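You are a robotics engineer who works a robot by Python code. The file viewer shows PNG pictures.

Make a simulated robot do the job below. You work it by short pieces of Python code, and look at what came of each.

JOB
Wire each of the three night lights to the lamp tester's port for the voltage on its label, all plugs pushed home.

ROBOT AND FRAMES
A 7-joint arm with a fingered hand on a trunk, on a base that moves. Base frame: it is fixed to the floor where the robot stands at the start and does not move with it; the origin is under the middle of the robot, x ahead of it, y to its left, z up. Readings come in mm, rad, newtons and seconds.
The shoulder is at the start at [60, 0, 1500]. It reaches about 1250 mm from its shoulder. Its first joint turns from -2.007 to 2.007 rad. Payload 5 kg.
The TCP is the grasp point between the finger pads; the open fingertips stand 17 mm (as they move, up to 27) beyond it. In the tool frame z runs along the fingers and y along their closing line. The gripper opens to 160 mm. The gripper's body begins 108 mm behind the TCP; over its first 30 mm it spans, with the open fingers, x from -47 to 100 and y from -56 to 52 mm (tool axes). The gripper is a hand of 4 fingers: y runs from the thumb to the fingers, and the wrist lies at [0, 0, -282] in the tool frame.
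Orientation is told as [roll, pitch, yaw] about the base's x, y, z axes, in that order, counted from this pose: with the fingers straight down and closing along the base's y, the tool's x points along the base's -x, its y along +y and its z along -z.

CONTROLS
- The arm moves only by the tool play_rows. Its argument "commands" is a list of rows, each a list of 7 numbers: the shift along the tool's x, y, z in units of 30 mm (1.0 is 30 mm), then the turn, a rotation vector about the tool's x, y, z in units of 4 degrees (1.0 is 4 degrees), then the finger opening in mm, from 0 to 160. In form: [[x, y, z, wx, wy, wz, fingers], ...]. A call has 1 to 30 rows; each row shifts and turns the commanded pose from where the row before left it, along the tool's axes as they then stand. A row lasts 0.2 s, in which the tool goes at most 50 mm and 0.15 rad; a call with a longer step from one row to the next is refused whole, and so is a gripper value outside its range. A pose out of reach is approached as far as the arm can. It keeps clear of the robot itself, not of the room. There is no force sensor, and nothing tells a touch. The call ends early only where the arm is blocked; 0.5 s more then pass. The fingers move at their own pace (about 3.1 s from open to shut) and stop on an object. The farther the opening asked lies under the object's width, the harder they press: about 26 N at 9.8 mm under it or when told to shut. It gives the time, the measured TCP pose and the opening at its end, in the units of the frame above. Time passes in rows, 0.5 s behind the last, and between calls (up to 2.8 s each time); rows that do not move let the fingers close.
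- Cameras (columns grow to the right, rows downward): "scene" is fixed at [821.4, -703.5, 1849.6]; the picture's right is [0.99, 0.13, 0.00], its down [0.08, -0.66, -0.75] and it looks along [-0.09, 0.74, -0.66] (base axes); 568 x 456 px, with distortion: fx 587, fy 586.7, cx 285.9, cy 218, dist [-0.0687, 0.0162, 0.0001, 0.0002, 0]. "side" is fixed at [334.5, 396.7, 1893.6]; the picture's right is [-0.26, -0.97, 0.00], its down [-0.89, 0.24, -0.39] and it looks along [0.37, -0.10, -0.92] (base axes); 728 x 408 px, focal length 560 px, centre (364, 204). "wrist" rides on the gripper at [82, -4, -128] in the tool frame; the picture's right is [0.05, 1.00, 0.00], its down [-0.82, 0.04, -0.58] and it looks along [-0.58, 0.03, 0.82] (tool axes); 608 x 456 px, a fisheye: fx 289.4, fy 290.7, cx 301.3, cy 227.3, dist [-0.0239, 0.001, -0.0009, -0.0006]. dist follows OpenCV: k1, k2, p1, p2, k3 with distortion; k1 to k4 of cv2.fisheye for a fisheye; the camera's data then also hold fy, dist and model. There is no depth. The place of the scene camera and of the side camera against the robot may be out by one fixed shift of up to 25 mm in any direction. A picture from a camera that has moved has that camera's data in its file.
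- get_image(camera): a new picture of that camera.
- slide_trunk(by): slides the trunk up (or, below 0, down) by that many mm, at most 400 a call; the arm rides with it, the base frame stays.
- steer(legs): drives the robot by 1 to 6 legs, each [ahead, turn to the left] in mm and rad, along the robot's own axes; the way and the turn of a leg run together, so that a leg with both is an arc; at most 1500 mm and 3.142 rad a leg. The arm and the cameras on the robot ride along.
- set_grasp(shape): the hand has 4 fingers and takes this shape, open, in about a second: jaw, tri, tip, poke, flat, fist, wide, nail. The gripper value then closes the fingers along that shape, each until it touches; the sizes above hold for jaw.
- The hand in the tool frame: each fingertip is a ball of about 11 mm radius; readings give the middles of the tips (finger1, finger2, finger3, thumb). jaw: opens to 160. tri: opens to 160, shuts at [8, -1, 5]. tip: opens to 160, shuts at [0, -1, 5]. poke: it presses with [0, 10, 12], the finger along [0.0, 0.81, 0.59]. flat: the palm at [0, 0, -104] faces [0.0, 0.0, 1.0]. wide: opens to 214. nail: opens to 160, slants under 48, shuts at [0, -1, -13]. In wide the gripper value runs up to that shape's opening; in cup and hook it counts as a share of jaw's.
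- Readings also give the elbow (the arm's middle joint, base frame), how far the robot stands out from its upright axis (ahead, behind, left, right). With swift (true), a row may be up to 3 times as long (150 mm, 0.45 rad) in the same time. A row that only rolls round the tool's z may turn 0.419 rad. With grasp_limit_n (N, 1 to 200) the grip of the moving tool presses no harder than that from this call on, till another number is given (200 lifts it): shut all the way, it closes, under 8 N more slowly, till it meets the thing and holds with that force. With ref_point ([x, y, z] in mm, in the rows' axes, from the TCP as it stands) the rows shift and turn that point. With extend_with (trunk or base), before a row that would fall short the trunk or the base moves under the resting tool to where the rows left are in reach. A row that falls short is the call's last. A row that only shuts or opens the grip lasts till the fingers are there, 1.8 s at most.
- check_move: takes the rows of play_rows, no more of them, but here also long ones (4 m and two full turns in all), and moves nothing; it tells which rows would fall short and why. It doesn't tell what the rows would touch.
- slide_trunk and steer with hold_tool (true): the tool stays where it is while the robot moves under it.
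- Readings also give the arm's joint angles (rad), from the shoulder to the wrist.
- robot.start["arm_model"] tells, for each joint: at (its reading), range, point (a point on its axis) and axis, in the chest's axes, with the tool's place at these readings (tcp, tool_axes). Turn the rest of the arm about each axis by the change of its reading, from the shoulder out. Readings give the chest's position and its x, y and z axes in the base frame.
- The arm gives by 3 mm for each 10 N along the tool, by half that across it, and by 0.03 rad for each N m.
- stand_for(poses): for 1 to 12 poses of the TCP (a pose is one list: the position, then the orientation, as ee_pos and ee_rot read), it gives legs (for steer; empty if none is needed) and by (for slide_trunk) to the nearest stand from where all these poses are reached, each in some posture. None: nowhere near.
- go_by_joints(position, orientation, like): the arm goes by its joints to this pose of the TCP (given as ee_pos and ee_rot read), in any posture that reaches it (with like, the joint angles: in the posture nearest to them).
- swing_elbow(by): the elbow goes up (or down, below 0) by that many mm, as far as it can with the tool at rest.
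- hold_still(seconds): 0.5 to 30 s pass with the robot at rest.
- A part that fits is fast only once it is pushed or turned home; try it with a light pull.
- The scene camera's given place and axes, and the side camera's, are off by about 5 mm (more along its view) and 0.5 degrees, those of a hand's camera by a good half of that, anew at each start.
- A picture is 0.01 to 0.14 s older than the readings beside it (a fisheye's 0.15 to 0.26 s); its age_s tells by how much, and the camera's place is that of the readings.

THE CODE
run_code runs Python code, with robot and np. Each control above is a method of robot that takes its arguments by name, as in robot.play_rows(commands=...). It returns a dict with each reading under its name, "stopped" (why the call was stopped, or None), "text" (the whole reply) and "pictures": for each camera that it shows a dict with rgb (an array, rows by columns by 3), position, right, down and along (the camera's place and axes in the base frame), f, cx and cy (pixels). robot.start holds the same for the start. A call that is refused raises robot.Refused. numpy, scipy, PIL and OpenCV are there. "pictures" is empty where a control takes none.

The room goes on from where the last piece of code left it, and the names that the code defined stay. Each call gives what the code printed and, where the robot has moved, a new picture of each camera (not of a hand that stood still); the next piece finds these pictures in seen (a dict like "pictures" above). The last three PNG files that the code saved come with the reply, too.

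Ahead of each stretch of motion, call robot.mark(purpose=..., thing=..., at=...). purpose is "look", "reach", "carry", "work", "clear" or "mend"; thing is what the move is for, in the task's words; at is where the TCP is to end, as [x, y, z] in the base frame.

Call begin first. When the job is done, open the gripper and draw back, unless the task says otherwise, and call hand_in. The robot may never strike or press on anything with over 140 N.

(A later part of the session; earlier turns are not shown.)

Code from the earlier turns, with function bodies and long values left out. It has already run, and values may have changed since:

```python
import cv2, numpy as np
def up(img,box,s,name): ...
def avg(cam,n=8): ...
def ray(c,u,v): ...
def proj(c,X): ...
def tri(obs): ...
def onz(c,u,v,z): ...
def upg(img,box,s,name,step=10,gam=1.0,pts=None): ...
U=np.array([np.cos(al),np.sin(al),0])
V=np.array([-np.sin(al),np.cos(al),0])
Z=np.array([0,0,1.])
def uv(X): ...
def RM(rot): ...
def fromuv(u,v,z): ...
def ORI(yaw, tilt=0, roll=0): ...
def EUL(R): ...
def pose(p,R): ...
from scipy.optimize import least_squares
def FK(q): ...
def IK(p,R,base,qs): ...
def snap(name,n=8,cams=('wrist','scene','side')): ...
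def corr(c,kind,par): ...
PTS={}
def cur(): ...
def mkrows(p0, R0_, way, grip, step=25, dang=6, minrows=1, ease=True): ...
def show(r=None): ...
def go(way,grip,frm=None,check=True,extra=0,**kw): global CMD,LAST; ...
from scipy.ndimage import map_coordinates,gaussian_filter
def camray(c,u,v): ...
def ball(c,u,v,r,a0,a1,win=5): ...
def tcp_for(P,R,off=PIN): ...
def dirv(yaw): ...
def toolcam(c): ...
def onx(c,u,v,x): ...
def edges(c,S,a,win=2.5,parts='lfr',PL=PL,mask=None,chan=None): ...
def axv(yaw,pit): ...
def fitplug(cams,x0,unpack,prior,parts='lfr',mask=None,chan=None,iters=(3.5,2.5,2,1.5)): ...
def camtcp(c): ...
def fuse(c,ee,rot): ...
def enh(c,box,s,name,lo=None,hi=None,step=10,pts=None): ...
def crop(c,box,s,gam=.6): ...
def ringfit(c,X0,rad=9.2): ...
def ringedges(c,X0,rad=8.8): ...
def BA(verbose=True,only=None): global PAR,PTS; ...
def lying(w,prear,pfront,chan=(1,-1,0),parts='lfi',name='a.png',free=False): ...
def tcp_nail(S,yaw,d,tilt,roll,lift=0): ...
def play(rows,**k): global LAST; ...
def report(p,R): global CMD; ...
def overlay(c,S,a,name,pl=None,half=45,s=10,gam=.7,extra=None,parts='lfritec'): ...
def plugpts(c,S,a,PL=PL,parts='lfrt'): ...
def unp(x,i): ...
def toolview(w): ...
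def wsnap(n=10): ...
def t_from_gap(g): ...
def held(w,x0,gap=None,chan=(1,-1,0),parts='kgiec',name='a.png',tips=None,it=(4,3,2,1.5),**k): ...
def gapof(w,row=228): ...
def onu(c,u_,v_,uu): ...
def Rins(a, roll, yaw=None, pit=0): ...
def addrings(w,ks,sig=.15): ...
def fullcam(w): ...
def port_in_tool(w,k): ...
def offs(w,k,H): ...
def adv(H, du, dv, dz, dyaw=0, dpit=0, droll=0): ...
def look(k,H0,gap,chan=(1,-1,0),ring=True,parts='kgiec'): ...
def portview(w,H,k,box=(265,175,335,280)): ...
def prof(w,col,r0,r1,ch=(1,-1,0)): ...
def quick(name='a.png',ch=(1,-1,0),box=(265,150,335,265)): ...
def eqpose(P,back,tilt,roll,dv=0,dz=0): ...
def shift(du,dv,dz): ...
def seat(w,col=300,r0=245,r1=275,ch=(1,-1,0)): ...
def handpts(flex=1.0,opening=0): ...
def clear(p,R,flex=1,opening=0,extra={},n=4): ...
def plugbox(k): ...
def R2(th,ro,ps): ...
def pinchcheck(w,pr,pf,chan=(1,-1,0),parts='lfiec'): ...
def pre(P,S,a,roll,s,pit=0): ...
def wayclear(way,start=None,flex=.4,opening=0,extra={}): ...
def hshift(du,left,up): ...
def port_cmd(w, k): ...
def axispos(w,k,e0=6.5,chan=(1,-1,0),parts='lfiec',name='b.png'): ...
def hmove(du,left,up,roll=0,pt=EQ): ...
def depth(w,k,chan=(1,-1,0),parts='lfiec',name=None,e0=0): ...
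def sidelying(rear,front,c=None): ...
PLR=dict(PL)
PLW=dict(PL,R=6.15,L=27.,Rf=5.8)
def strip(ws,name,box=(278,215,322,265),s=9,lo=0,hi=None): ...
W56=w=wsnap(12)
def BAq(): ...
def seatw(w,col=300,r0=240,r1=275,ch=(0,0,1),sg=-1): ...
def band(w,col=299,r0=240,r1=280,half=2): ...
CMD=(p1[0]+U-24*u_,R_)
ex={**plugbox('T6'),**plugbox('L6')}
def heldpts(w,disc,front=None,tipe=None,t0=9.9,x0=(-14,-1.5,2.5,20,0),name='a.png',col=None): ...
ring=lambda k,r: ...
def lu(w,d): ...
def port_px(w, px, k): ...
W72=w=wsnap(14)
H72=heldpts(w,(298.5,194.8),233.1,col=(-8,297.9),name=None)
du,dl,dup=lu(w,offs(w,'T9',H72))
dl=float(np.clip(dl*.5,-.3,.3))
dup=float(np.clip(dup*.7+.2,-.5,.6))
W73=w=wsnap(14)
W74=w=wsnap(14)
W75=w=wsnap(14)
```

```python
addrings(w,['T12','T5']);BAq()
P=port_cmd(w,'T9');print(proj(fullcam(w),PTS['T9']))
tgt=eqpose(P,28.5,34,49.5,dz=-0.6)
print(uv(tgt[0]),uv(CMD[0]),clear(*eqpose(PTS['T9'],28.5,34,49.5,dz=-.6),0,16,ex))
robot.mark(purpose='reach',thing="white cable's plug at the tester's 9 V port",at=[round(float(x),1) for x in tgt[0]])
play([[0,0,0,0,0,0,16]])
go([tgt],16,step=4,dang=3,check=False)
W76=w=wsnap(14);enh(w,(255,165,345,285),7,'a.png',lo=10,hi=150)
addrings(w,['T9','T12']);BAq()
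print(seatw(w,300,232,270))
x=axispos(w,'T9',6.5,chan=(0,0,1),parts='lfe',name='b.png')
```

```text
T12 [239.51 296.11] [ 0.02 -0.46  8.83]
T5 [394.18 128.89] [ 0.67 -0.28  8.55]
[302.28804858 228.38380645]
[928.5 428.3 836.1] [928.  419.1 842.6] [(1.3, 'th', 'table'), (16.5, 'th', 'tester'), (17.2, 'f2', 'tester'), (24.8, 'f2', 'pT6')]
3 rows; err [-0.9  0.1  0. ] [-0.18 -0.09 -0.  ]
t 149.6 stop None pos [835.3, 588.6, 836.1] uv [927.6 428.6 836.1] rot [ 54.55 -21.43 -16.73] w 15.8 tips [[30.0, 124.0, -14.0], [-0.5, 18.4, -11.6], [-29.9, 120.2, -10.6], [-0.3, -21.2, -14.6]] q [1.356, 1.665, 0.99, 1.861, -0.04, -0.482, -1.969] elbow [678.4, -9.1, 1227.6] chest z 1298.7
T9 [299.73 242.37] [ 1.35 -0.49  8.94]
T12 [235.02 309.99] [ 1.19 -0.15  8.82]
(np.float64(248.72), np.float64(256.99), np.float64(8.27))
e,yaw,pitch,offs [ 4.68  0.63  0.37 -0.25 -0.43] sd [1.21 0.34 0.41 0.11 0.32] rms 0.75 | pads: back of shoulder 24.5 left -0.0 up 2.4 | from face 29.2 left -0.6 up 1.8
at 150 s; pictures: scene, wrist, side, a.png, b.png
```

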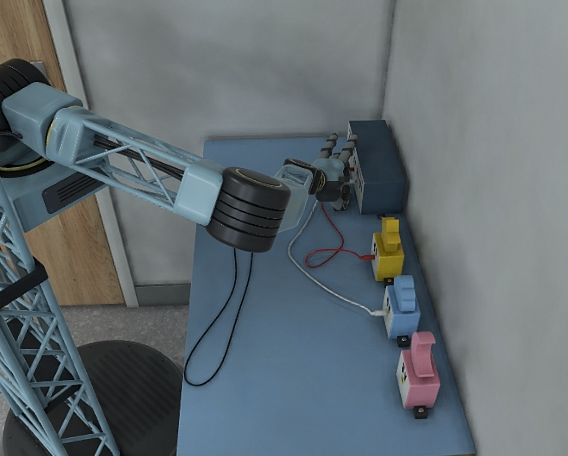

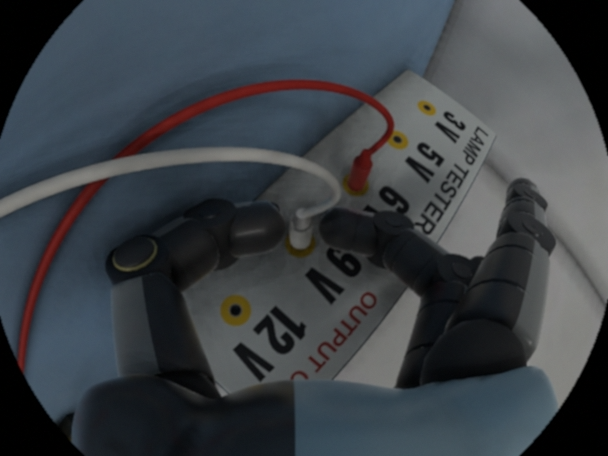

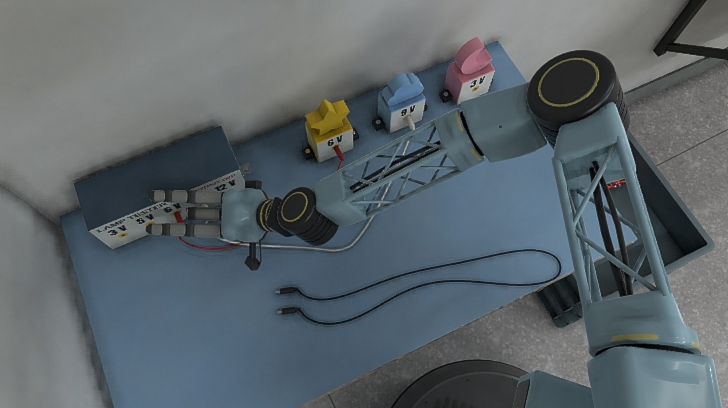

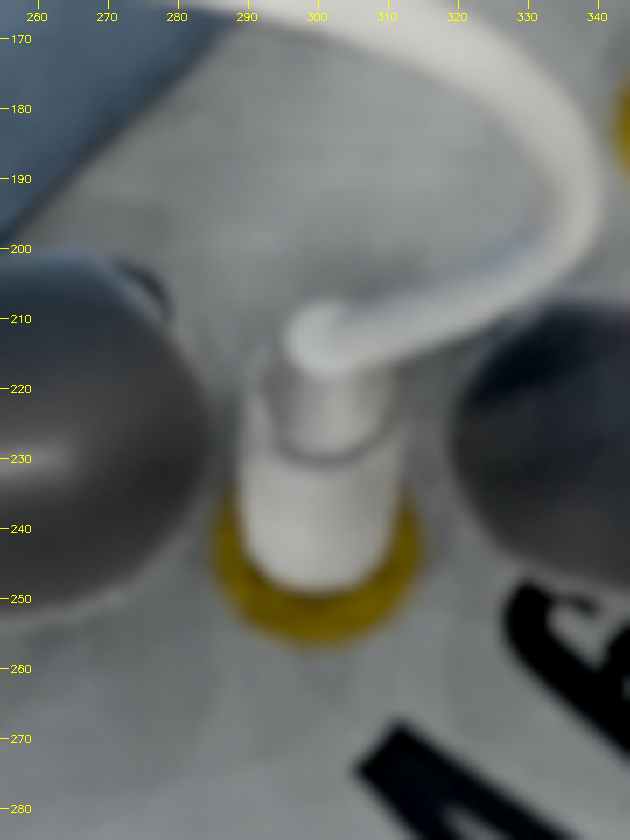

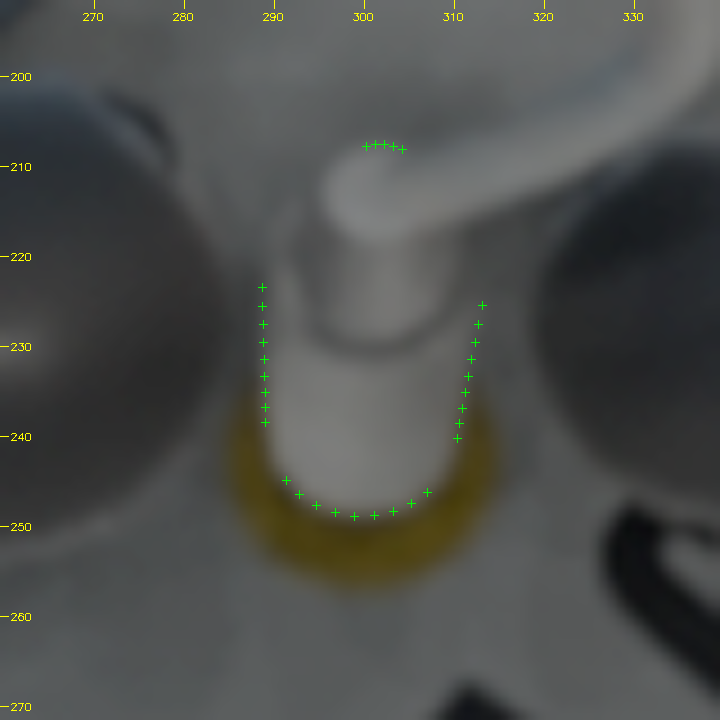

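```python
robot.mark(purpose='work',thing="white cable's other plug home in the tester's 9 V port",at=[round(float(x),1) for x in hshift(15,0,-1.8)[0]])
go([hshift(3.2,0.1,-1.9)],12,step=2,check=False,grasp_limit_n=200)
play([[0,0,0,0,0,0,0]]*2);show()
W77=w=wsnap(14);enh(w,(255,165,345,285),7,'a.png',lo=10,hi=150);print(seatw(w,300,238,270),seat(w,300,238,270))
```

```text
2 rows; err [-3.9 -1.  -0.5] [-0.38 -0.03 -0.03]
t 150.5 stop None pos [835.2, 589.5, 834.4] uv [927.7 429.5 834.4] rot [ 54.32 -21.43 -16.67] w 11.2 tips [[30.2, 113.9, -5.2], [0.8, 13.9, -13.5], [-29.9, 111.5, -3.3], [0.1, -16.7, -14.6]] q [1.347, 1.662, 0.986, 1.852, -0.035, -0.48, -1.967] elbow [679.3, -3.4, 1227.3] chest z 1298.6
t 151.6 stop None pos [837.0, 591.1, 833.6] uv [929.7 430.8 833.6] rot [ 54.6  -21.43 -16.73] w 7.3 tips [[29.9, 96.9, 3.5], [-0.1, 13.2, -14.1], [-29.4, 97.5, 2.9], [0.0, -14.8, -15.0]] q [1.351, 1.667, 0.99, 1.852, -0.04, -0.478, -1.967] elbow [677.6, -5.2, 1227.1] chest z 1298.6
(np.float64(252.74), np.float64(261.14), np.float64(8.4)) (np.float64(253.94), np.float64(261.14), np.float64(7.2))
at 152 s; pictures: scene, wrist, side, a.png
```

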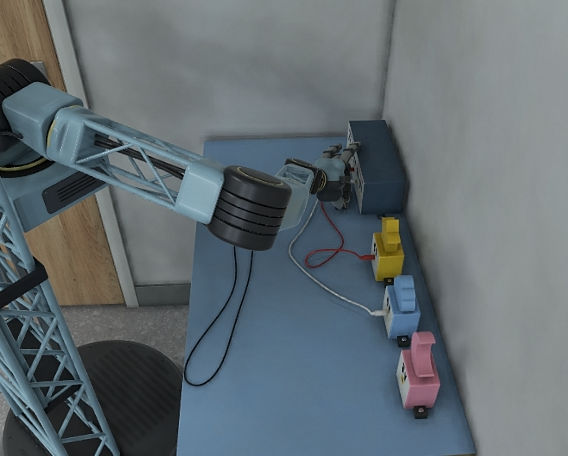

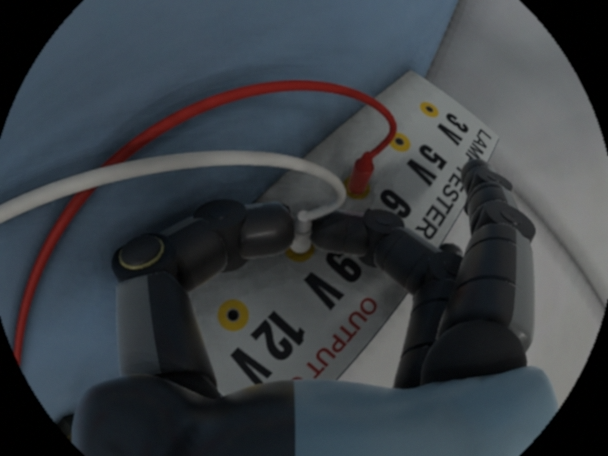

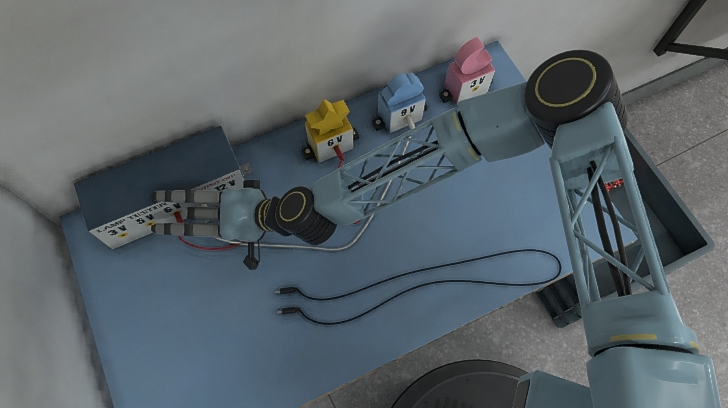

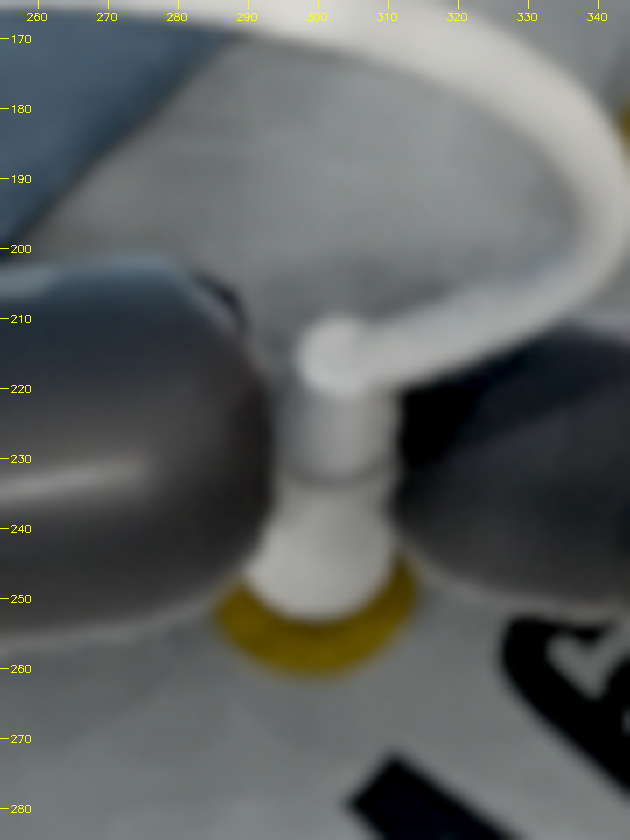

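```python
go([hshift(14,0,0.5)],0,step=2,ease=False,check=False)
W78=w=wsnap(14);enh(w,(255,165,345,285),7,'a.png',lo=10,hi=150);print(seatw(w,300,238,270),seat(w,300,238,270))
```

```text
8 rows; err [-7.5 -0.6  0.1] [0.1  0.07 0.14]
t 153.4 stop None pos [845.4, 592.1, 835.4] uv [938.2 430.2 835.4] rot [ 54.77 -21.2  -16.67] w 8.8 tips [[30.1, 95.1, 3.3], [0.3, 13.3, -13.6], [-29.4, 97.5, 2.9], [0.0, -15.4, -15.8]] q [1.344, 1.665, 0.99, 1.829, -0.042, -0.459, -1.958] elbow [677.2, -0.5, 1228.2] chest z 1298.8
(np.float64(253.32), np.float64(258.96), np.float64(5.64)) (np.float64(254.06), np.float64(258.96), np.float64(4.9))
at 153 s; pictures: scene, wrist, side, a.png
```

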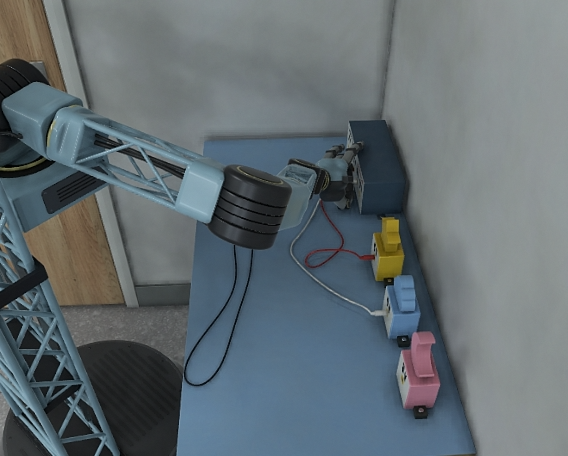

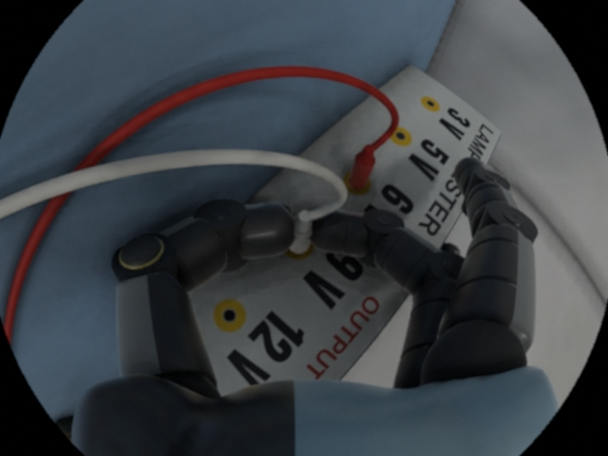

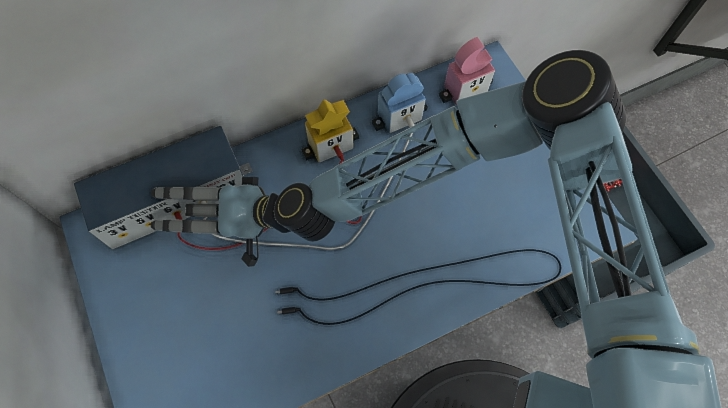

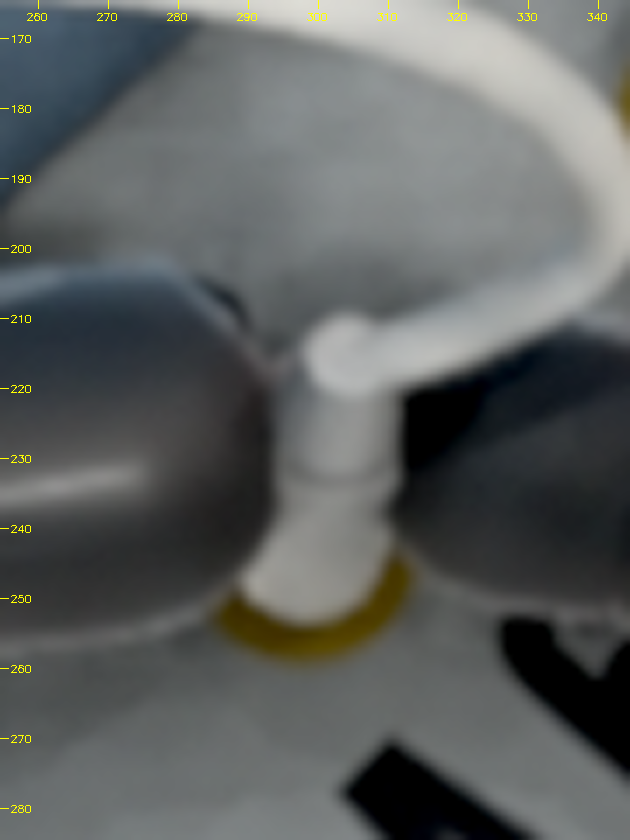

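```python
go([hshift(1.8,-1.0,0)],0,step=1.1,ease=False,check=False)
W79=w=wsnap(16);print(seatw(w,299,238,270),seat(w,299,238,270),seatw(W78,299,238,270),seat(W78,299,238,270))
strip([W77,W78,W79],'b.png',box=(278,228,322,268))
```

```text
2 rows; err [-9.  -0.4  0.9] [-0.06 -0.06  0.09]
t 154.1 stop None pos [845.8, 592.0, 835.4] uv [938.6 430.1 835.4] rot [ 54.66 -21.37 -16.67] w 9.1 tips [[30.1, 95.1, 3.3], [0.3, 13.3, -13.6], [-29.4, 97.5, 2.9], [0.0, -15.4, -15.8]] q [1.344, 1.665, 0.99, 1.829, -0.042, -0.457, -1.957] elbow [677.2, -0.5, 1228.2] chest z 1298.8
(np.float64(253.36), np.float64(258.96), np.float64(5.61)) (np.float64(254.24), np.float64(258.96), np.float64(4.72)) (np.float64(253.44), np.float64(259.11), np.float64(5.67)) (np.float64(254.21), np.float64(259.11), np.float64(4.9))
at 154 s; pictures: scene, wrist, side, b.png
```

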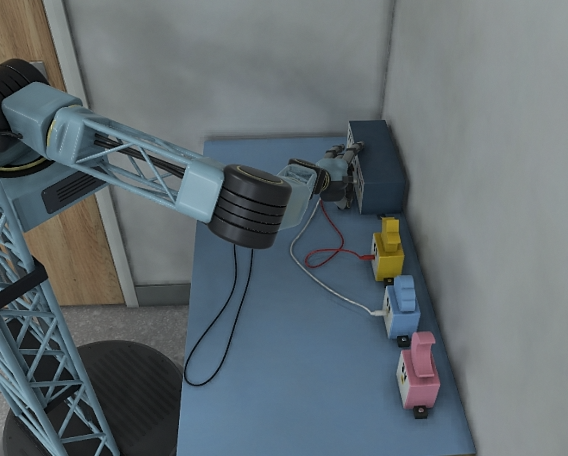

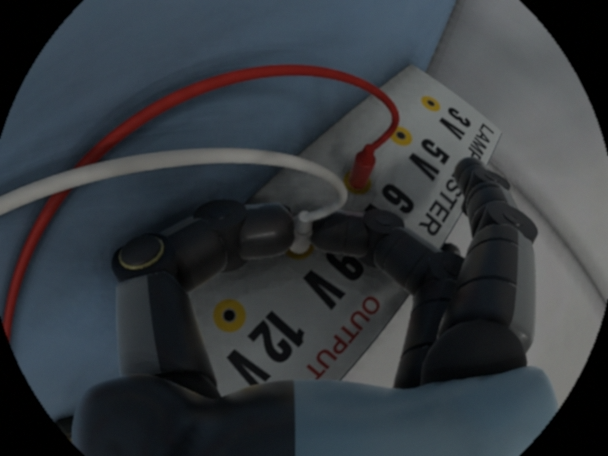

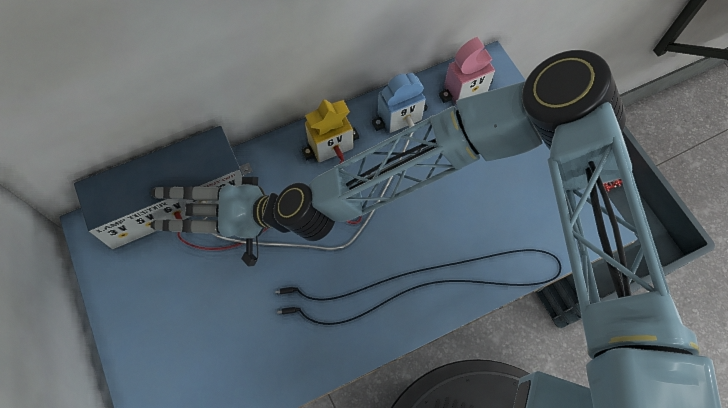

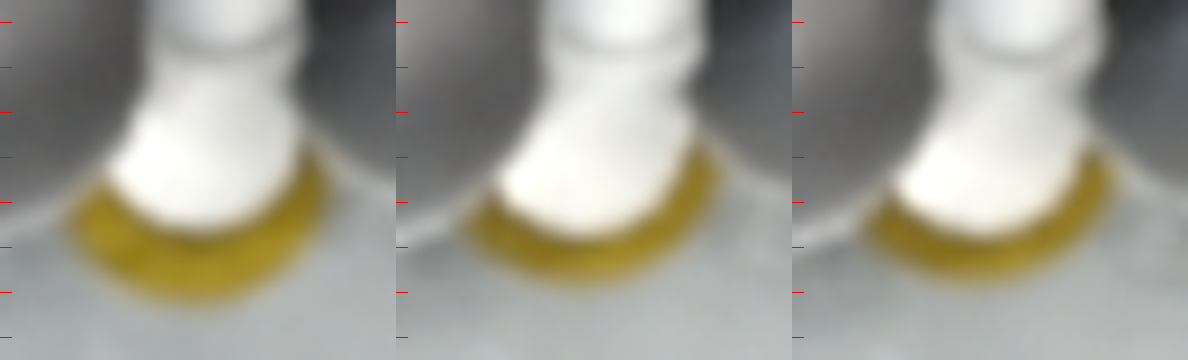

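```python
robot.mark(purpose='work',thing="white cable's plug in the tester's 9 V port: light pull check",at=[round(float(x),1) for x in hshift(-10.8,0,0)[0]])
go([hshift(-10.8,0.3,0)],0,step=3.6,ease=False,check=False)
W80=w=wsnap(16);print(seatw(w,299,238,270),seat(w,299,238,270))
strip([W78,W79,W80],'b.png',box=(278,228,322,268))
s=avg('side',10);enh(s,(265,275,335,330),12,'a.png')
```

```text
4 rows; err [-0.3  1.2 -0.1] [0.08 0.02 0.02]
t 155.4 stop None pos [843.8, 591.8, 834.6] uv [936.6 430.2 834.6] rot [ 54.77 -21.26 -16.79] w 7.6 tips [[30.1, 95.1, 3.3], [0.1, 12.9, -13.7], [-29.2, 96.3, 3.1], [0.7, -14.1, -14.6]] q [1.346, 1.663, 0.988, 1.838, -0.047, -0.466, -1.953] elbow [677.7, -2.4, 1230.3] chest z 1297.7
(np.float64(252.24), np.float64(257.75), np.float64(5.51)) (np.float64(253.0), np.float64(257.75), np.float64(4.75))
at 155 s; pictures: scene, wrist, side, b.png, a.png
```

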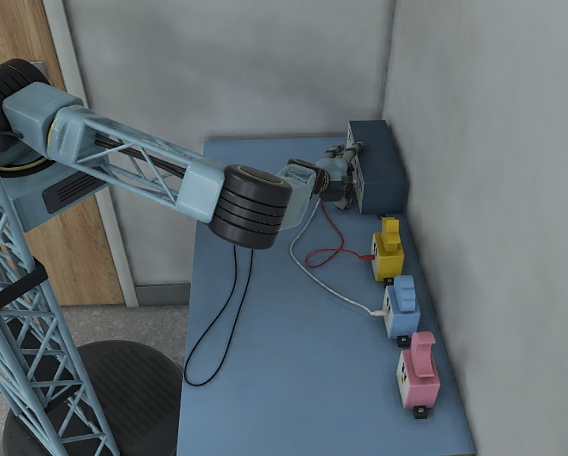

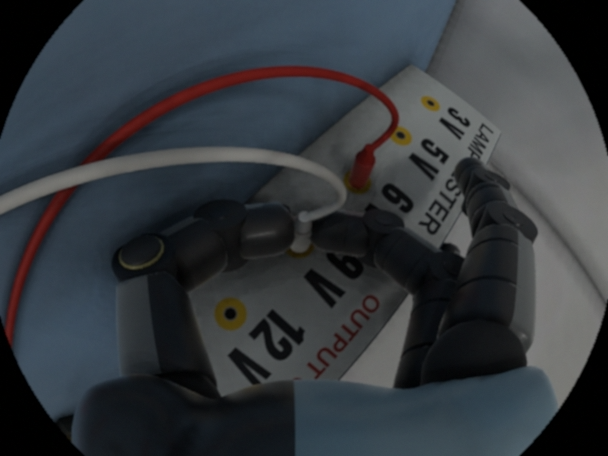

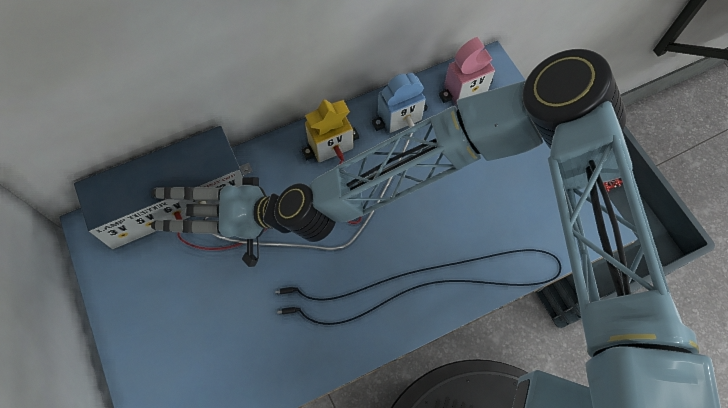

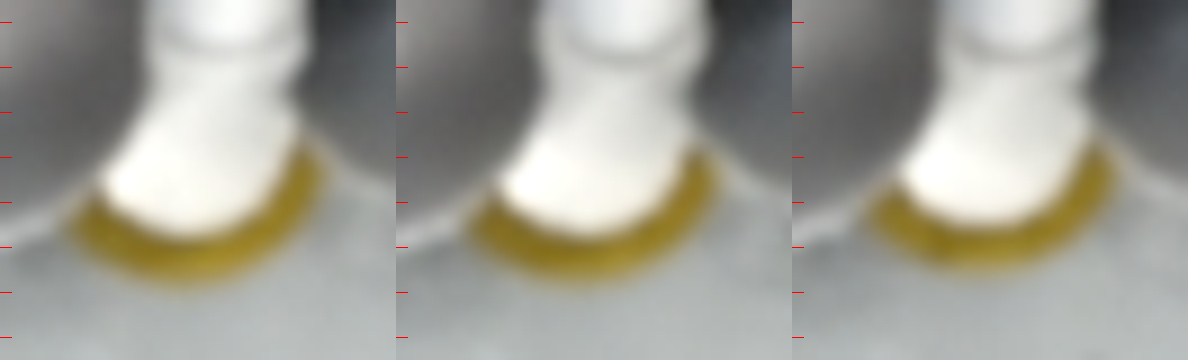

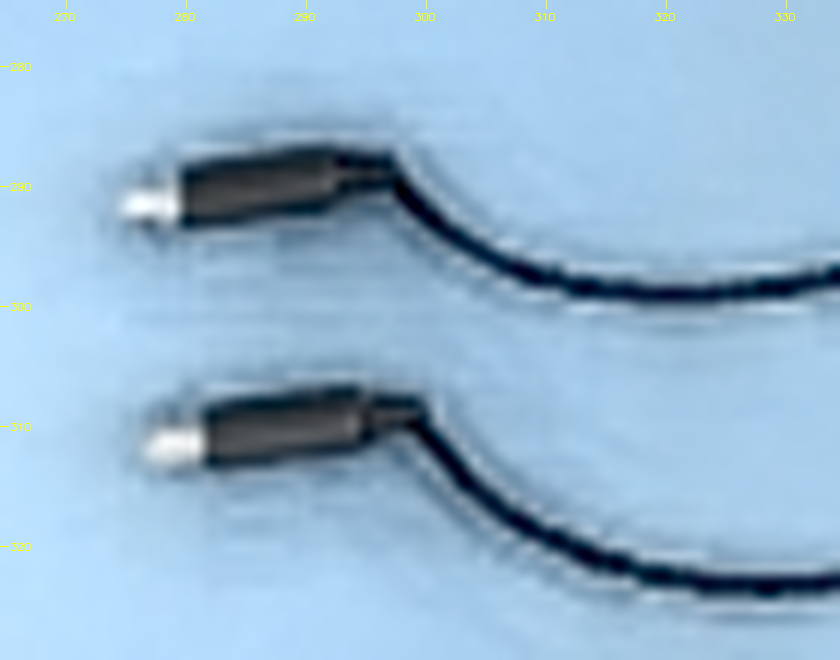

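```python
def gapfit(w,k,pl,name=None,chan=(0,1,-1),ang=50):
    # gap between the body's front rim and the panel, from the inner and outer edge of the yellow band
    c=fullcam(w);P=PTS[k];o=c['position']-P;e1=o-(o@U)*U;e1/=np.linalg.norm(e1);e2=np.cross(U,e1)
    Y=gaussian_filter(w['flt']@np.array(chan,float),.6);res=[];pts=[]
    for an in np.radians(np.linspace(-ang,ang,11)):
        d=np.cos(an)*e1+np.sin(an)*e2;r=np.arange(2,12,.05);p=proj(c,P+np.outer(r,d));v=map_coordinates(Y,[p[:,1],p[:,0]],order=3);g=np.gradient(v)
        i=(-g).argmax();j=g[:i].argmax();res.append((np.degrees(an),r[j],r[i]));pts+=[p[j],p[i]]
    res=np.array(res);tn=np.linalg.norm(o-(o@U)*U)/abs(o@U)
    wd=res[:,2]-res[:,1]
    print(k,'tan',round(tn,2),'band mm',wd.round(2),'centre mean',wd[3:8].mean().round(2),'outer',res[3:8,2].mean().round(2))
    if name: m=proj(c,P).astype(int);enh(w,(m[0]-25,m[1]-35,m[0]+25,m[1]+20),12,name,pts=np.array(pts))
    return wd
for n in (25,26,27): gapfit(globals()['W%d'%n],'L6',PLR)
for n in (42,43,44): gapfit(globals()['W%d'%n],'T6',PLR)
for n in (72,73,74,75): gapfit(globals()['W%d'%n],'T6',PLR,name='a.png')
for n in (61,62,63,64): gapfit(globals()['W%d'%n],'L9',PLW)
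for n in (57,58,64): gapfit(globals()['W%d'%n],'L6',PLW,name='b.png')
for n in (78,79,80): gapfit(globals()['W%d'%n],'T9',PLW,ang=30)
```

```text
L6 tan 0.44 band mm [3.3  3.25 3.05 2.9  2.65 2.8  2.85 2.9  2.85 2.8  2.7 ] centre mean 2.82 outer 9.09
L6 tan 0.44 band mm [3.15 3.05 3.1  3.   2.95 2.75 3.   2.75 2.9  2.85 2.65] centre mean 2.89 outer 8.78
L6 tan 0.68 band mm [3.35 3.35 3.4  3.4  3.4  3.4  3.25 3.2  3.25 3.2  3.1 ] centre mean 3.33 outer 9.05
T6 tan 0.44 band mm [2.6  2.65 3.   3.1  3.   3.   3.2  3.2  3.1  3.2  3.4 ] centre mean 3.1 outer 8.99
T6 tan 0.45 band mm [2.8  2.55 2.9  3.2  3.05 3.25 3.25 3.1  2.9  3.15 3.25] centre mean 3.17 outer 9.38
T6 tan 0.44 band mm [3.35 3.15 3.15 3.25 3.25 3.15 3.2  3.25 3.   3.   3.05] centre mean 3.22 outer 9.0
T6 tan 0.67 band mm [3.3  3.3  3.25 3.25 3.3  3.35 3.4  3.35 3.3  3.3  3.2 ] centre mean 3.33 outer 9.01
T6 tan 0.71 band mm [3.3  3.35 3.4  3.5  3.4  3.4  3.3  3.3  3.3  3.2  3.2 ] centre mean 3.38 outer 8.95
T6 tan 0.7 band mm [3.35 3.35 3.45 3.45 3.5  3.5  3.45 3.45 3.5  3.3  3.3 ] centre mean 3.47 outer 7.83
T6 tan 0.69 band mm [3.4  3.35 3.5  3.55 3.55 3.5  3.4  3.35 3.35 3.15 3.05] centre mean 3.47 outer 8.93
L9 tan 0.47 band mm [3.   3.1  3.25 3.35 3.5  3.5  3.3  3.1  3.   3.05 2.95] centre mean 3.35 outer 9.0
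L9 tan 0.47 band mm [2.7  2.9  2.85 2.95 2.9  2.75 3.   2.75 2.7  2.7  2.65] centre mean 2.87 outer 9.5
L9 tan 0.46 band mm [2.7  2.8  2.8  2.95 2.85 2.8  2.85 2.8  2.75 2.65 2.75] centre mean 2.85 outer 8.57
L9 tan 0.61 band mm [2.85 3.   3.   3.05 3.   3.05 3.1  3.   3.   2.85 2.85] centre mean 3.04 outer 10.84
L6 tan 1.74 band mm [4.55 5.1  5.15 5.85 5.95 5.8  5.7  5.55 5.35 4.9  4.7 ] centre mean 5.77 outer 8.77
L6 tan 1.61 band mm [4.75 5.3  5.7  5.6  5.7  5.7  5.75 5.6  5.4  4.95 4.45] centre mean 5.67 outer 8.33
L6 tan 1.44 band mm [4.2  4.6  4.85 4.9  5.45 5.55 5.3  5.05 4.75 4.45 4.2 ] centre mean 5.25 outer 10.37
T9 tan 0.32 band mm [2.6  2.6  2.55 2.6  2.55 2.7  2.8  2.7  2.85 2.95 2.85] centre mean 2.67 outer 9.34
T9 tan 0.32 band mm [2.6  2.55 2.5  2.45 2.5  2.5  2.65 2.75 2.8  2.7  2.8 ] centre mean 2.57 outer 9.44
T9 tan 0.32 band mm [2.55 2.6  2.6  2.55 2.55 2.55 2.55 2.55 2.75 2.75 2.7 ] centre mean 2.55 outer 8.27
at 155 s; pictures: a.png, b.png
```

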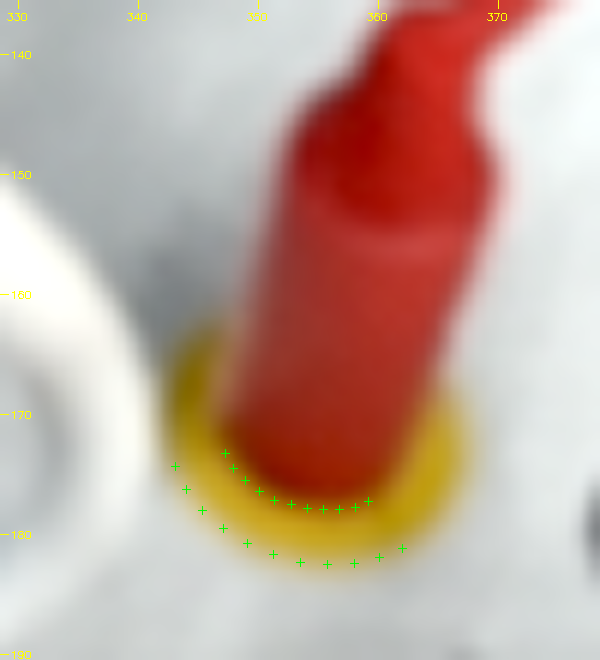

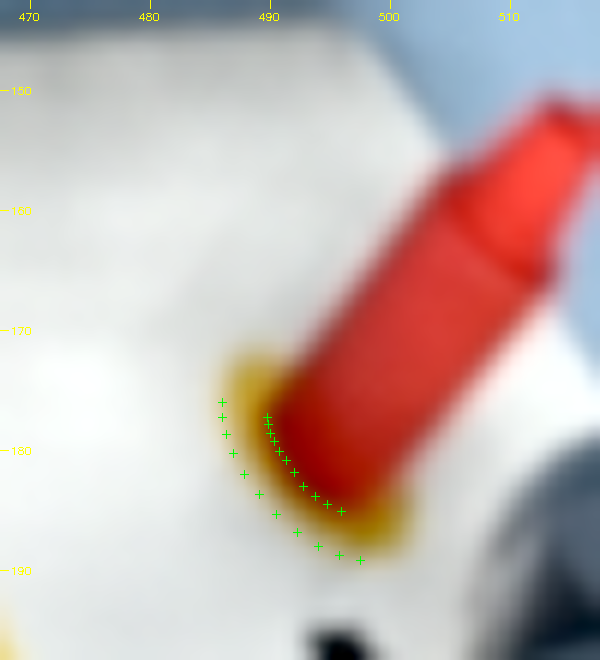

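```python
def ringfix(c,X0,rad=8.85,hide=65):
    o=c['position']-X0;e1=o-(o@U)*U;e1/=np.linalg.norm(e1);e2=np.cross(U,e1)
    th=np.radians(np.arange(-(180-hide),180-hide+1,10));x=np.zeros(2)
    Y=gaussian_filter(c['flt'][...,1]-c['flt'][...,2],.6)
    pts=lambda x,r=rad:X0+x[0]*V+x[1]*Z+r*(np.outer(np.cos(th),e1)+np.outer(np.sin(th),e2))
    for win in (3.5,2,1.3):
        p=proj(c,pts(x));t=np.gradient(p,axis=0);n=np.c_[t[:,1],-t[:,0]];n/=np.linalg.norm(n,axis=1)[:,None]
        n*=np.sign(((p-proj(c,X0+x[0]*V+x[1]*Z))*n).sum(1))[:,None];s=np.arange(-win,win+.01,.05)
        q=p[:,None]+s[None,:,None]*n[:,None];val=map_coordinates(Y,[q[...,1],q[...,0]],order=3);g=-np.gradient(val,axis=1)
        j=g.argmax(1);E=q[np.arange(len(p)),j];gm=g.max(1);ok=(j>1)&(j<len(s)-2)&(gm>.4*np.percentile(gm,75))
        sol=least_squares(lambda x:(((proj(c,pts(x))-E)*n).sum(1)/.25)[ok],x,loss='soft_l1');x=sol.x
    return X0+x[0]*V+x[1]*Z,np.sqrt(np.mean(sol.fun**2))*.25,ok.sum()
def multifit(ws,k,pl,chan=(1,-1,0),parts='lfi',free=False,show_=None):
    cs=[];Ps=[]
    for w_ in ws:
        c=fullcam(w_);P,r,n=ringfix(c,PTS[k]);c=dict(c);c['position']=c['position']-(P-PTS[k]);cs.append(c);Ps.append((round(r,2),int(n)))
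    def un(x):
        a=U+V*np.radians(x[1])+Z*np.radians(x[2]);a/=np.linalg.norm(a);return PTS[k]-x[0]*a+V*x[3]+Z*x[4],a,pl
    x,sd,ED,rms=fitplug(cs,[0,0,0,0,0],un,lambda x:[x[3]/.3,x[4]/.3],parts=parts,chan=chan,iters=(3,2,1.5,1.2))
    print(k,'e,yaw,pitch,dv,dz',x.round(2),'sd',sd.round(2),'rms',round(rms,2),Ps)
    if show_ is not None: overlay(cs[show_[0]],*un(x)[:2],show_[1],pl,half=35,s=10,parts=parts)
    return x
G=lambda *n:[globals()['W%d'%i] for i in n]
for parts in ('lfi','lf','li'):
    print(parts)
    multifit(G(45,72,73,74,75,77,80),'T6',PLR,parts=parts,show_=(3,'a.png'))
    multifit(G(72,73,74,75),'T6',PLR,parts=parts)
    multifit(G(27,57,58,64,66,69),'L6',PLR,parts=parts,show_=(0,'b.png'))
    multifit(G(27),'L6',PLR,parts=parts)
    multifit(G(45),'T6',PLR,parts=parts)
```

```text
lfi
T6 e,yaw,pitch,dv,dz [-0.57  2.46  0.19  0.79 -0.51] sd [0.27 0.22 0.23 0.15 0.08] rms 1.33 [(np.float64(0.14), 12), (np.float64(0.17), 24), (np.float64(0.1), 24), (np.float64(0.14), 24), (np.float64(0.17), 24), (np.float64(0.38), 22), (np.float64(0.17), 24)]
T6 e,yaw,pitch,dv,dz [-5.43  1.15  0.67  3.77 -1.64] sd [0.88 0.34 0.27 0.54 0.22] rms 1.52 [(np.float64(0.17), 24), (np.float64(0.1), 24), (np.float64(0.14), 24), (np.float64(0.17), 24)]
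L6 e,yaw,pitch,dv,dz [ 0.71  2.43 -1.31  0.16 -0.04] sd [0.1  0.35 0.33 0.1  0.1 ] rms 1.23 [(np.float64(0.18), 24), (np.float64(0.16), 24), (np.float64(0.19), 24), (np.float64(0.12), 24), (np.float64(0.12), 24), (np.float64(0.16), 24)]
L6 e,yaw,pitch,dv,dz [-0.26  1.5  -1.66 -0.06 -0.65] sd [1.39 0.59 0.59 0.16 0.81] rms 1.05 [(np.float64(0.18), 24)]
T6 e,yaw,pitch,dv,dz [-1.14  1.18 -1.39  0.12 -1.03] sd [0.97 0.81 0.55 0.32 0.43] rms 1.4 [(np.float64(0.14), 12)]
lf
T6 e,yaw,pitch,dv,dz [ 0.52 -1.6   1.57 -0.07 -0.21] sd [0.29 1.   0.48 0.23 0.11] rms 1.28 [(np.float64(0.14), 12), (np.float64(0.17), 24), (np.float64(0.1), 24), (np.float64(0.14), 24), (np.float64(0.17), 24), (np.float64(0.38), 22), (np.float64(0.17), 24)]
T6 e,yaw,pitch,dv,dz [ -1.41 -17.36   7.22   0.46  -0.45] sd [0.64 4.42 1.66 0.61 0.24] rms 1.13 [(np.float64(0.17), 24), (np.float64(0.1), 24), (np.float64(0.14), 24), (np.float64(0.17), 24)]
L6 e,yaw,pitch,dv,dz [ 0.83  1.85 -0.45  0.04  0.1 ] sd [0.11 0.67 0.54 0.14 0.12] rms 1.35 [(np.float64(0.18), 24), (np.float64(0.16), 24), (np.float64(0.19), 24), (np.float64(0.12), 24), (np.float64(0.12), 24), (np.float64(0.16), 24)]
L6 e,yaw,pitch,dv,dz [-0.73  0.45 14.32  0.04 -0.09] sd [0.74 1.39 9.19 0.15 0.31] rms 1.11 [(np.float64(0.18), 24)]
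T6 e,yaw,pitch,dv,dz [ -1.68 -15.63  19.4   -0.31  -0.45] sd [0.89 8.09 9.88 0.4  0.49] rms 1.06 [(np.float64(0.14), 12)]
li
T6 e,yaw,pitch,dv,dz [-2.76 -3.42  1.68 -0.31 -0.29] sd [0.55 1.47 0.65 0.31 0.14] rms 1.4 [(np.float64(0.14), 12), (np.float64(0.17), 24), (np.float64(0.1), 24), (np.float64(0.14), 24), (np.float64(0.17), 24), (np.float64(0.38), 22), (np.float64(0.17), 24)]
T6 e,yaw,pitch,dv,dz [-8.17 -4.7   2.6   3.7  -1.68] sd [1.9  7.01 2.66 1.24 0.46] rms 1.77 [(np.float64(0.17), 24), (np.float64(0.1), 24), (np.float64(0.14), 24), (np.float64(0.17), 24)]
L6 e,yaw,pitch,dv,dz [ 0.32  1.3  -0.42 -0.07  0.17] sd [0.19 0.63 0.53 0.16 0.15] rms 1.37 [(np.float64(0.18), 24), (np.float64(0.16), 24), (np.float64(0.19), 24), (np.float64(0.12), 24), (np.float64(0.12), 24), (np.float64(0.16), 24)]
L6 e,yaw,pitch,dv,dz [-10.96  -1.89  32.19   0.08   0.  ] sd [ 2.62  2.49 18.71  0.12  0.3 ] rms 0.55 [(np.float64(0.18), 24)]
T6 e,yaw,pitch,dv,dz [-13.73 -29.56  41.42  -0.12  -0.1 ] sd [ 2.42 21.39 28.48  0.22  0.27] rms 0.99 [(np.float64(0.14), 12)]
at 155 s; pictures: a.png, b.png
```

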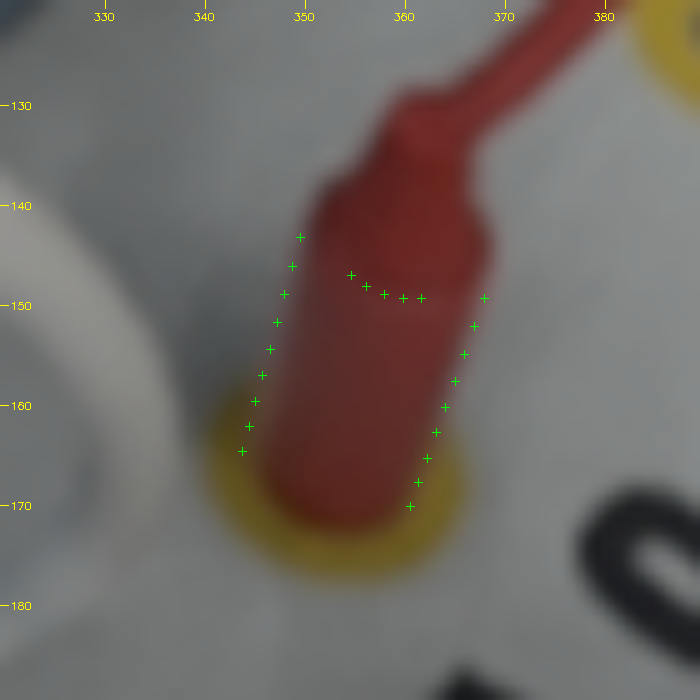

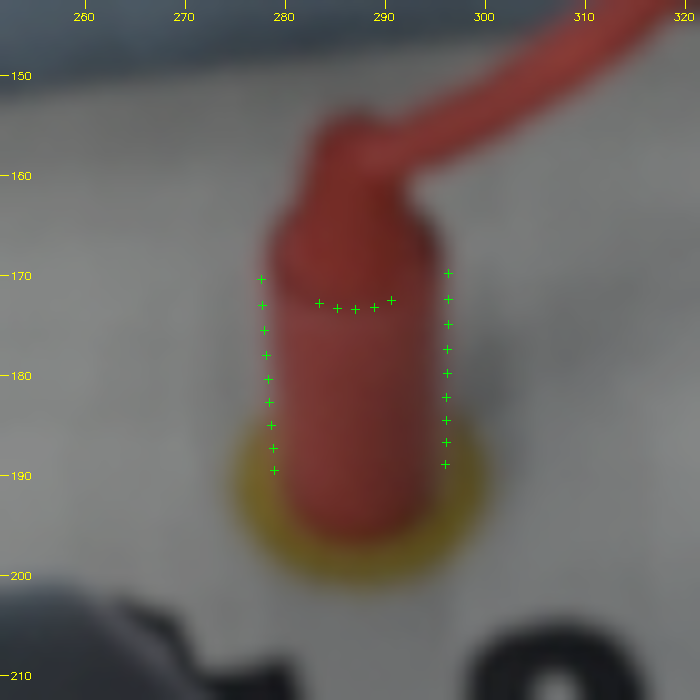

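```python
B1,yb1,Lb=sidelying((292.2,289.3),(279.5,290.7));print(B1,yb1,Lb,uv(B1))
B2,yb2,Lb=sidelying((294.3,309.5),(281.5,311.0));print(B2,yb2,Lb,uv(B2))
hov=tcp_nail(B1+dirv(yb1)*1.0,yb1,22,26,7,34)
p1=hshift(-1,3,24)
p2=(p1[0]+Z*45-U*14,p1[1])
way=[p2,(fromuv(820,375,905),ORI(42,30,30)),(hov[0]+Z*30+U*12,ORI(yb1-5,26,9)),hov]
ex={**plugbox('T6'),**plugbox('T9')}
print(wayclear([p1]+way,flex=0,opening=20,extra=ex))
rows=mkrows(*CMD,[p1]+way,22,step=30,dang=7.5);print(len(rows),robot.check_move(commands=rows)['text'])
robot.mark(purpose='clear',thing="white cable's plug in the tester's 9 V port",at=[round(float(x),1) for x in p1[0]])
play([[0,0,0,0,0,0,17]])
go([p1],lambda i,n:[17,22,22,22][i],step=12,check=False)
W81=w=wsnap(12);enh(w,(255,150,375,270),7,'a.png')
gapfit(w,'T9',PLW);gapfit(w,'T6',PLR)
```

```text
[649.02647829 474.82502051 803.9       ] 81.3269699599384 24.940423474606348 [723.9 350.2 803.9]
[608.74134649 479.32018236 803.9       ] 81.62354272715031 24.792707085917932 [685.1 361.9 803.9]
[(-0.5, 'th', 'table'), (9.5, 'th', 'tester'), (23.5, 'th', 'tester'), (65.3, 'th', 'table'), (36.2, 'th', 'table')]
17 every row is in reach
fingertips at the last pose, as now bent (base frame): [[545.0, 451.0, 832.0], [632.0, 457.0, 850.0], [555.0, 503.0, 859.0], [660.0, 452.0, 849.0]]
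3 rows; err [-0.3  0.9 -0.9] [-0.09  0.01 -0.04]
t 157.9 stop None pos [845.8, 575.3, 851.7] uv [935.6 413.6 851.7] rot [ 54.6  -21.31 -16.79] w 22.0 tips [[30.5, 123.2, -14.0], [-0.5, 20.2, -12.1], [-29.7, 122.9, -14.0], [0.4, -23.9, -13.3]] q [1.374, 1.623, 0.986, 1.871, -0.04, -0.454, -1.941] elbow [678.2, -15.7, 1248.3] chest z 1297.7
T9 tan 0.47 band mm [2.55 2.55 2.7  2.65 2.75 2.8  2.8  2.9  3.05 3.   3.15] centre mean 2.78 outer 8.0
T6 tan 0.78 band mm [3.25 3.4  3.25 3.35 3.55 3.5  3.6  3.6  3.65 3.5  3.45] centre mean 3.52 outer 8.09
at 158 s; pictures: scene, wrist, side, a.png
```

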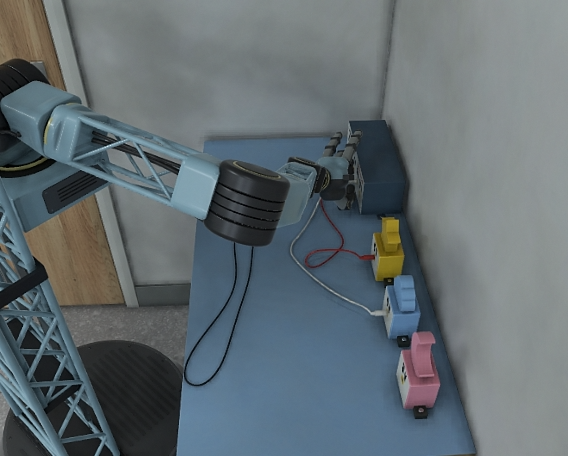

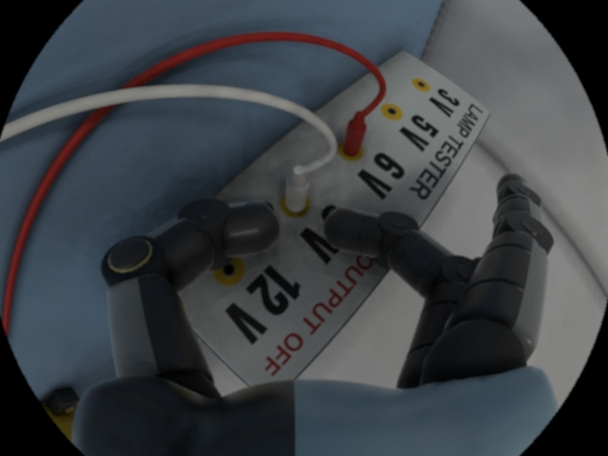

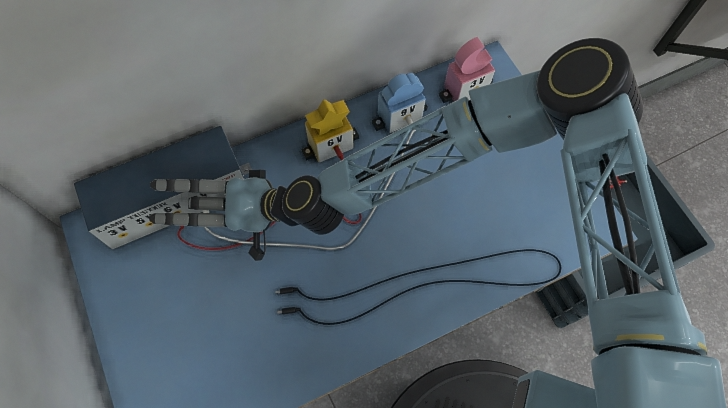

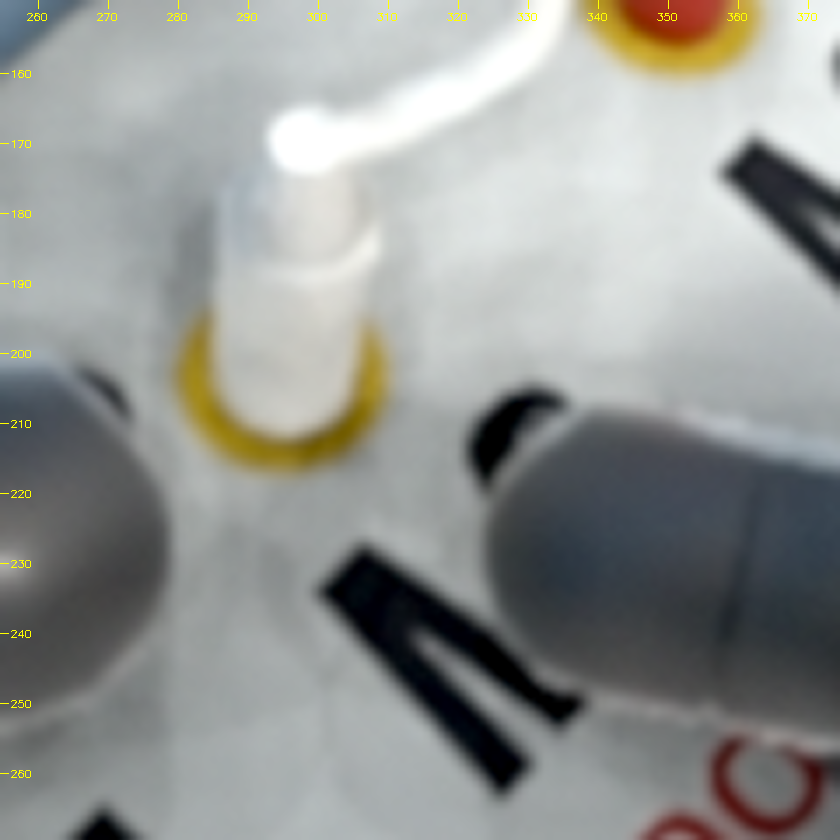

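```python
robot.mark(purpose='reach',thing="black cable's first plug",at=[round(float(x),1) for x in tcp_nail(B1,yb1,22,26,7.5)[0]])
go(way,22,step=30,dang=7.5,check=False)
W82=w=wsnap(12);enh(w,(255,125,345,235),7,'b.png')
```

```text
16 rows; err [-0.9  2.3 -0.4] [-0.16  0.1  -0.09]
t 161.7 stop None pos [644.3, 462.2, 836.6] uv [717.  338.7 836.6] rot [  7.85 -25.61  77.81] w 21.8 tips [[30.2, 125.4, -15.1], [-0.5, 20.2, -12.1], [-29.7, 124.5, -14.4], [0.4, -23.9, -13.3]] q [1.031, 1.07, 0.504, 2.145, -0.396, -0.073, -2.37] elbow [659.5, 136.2, 1505.7] chest z 1299.3
at 162 s; pictures: scene, wrist, side, b.png
```

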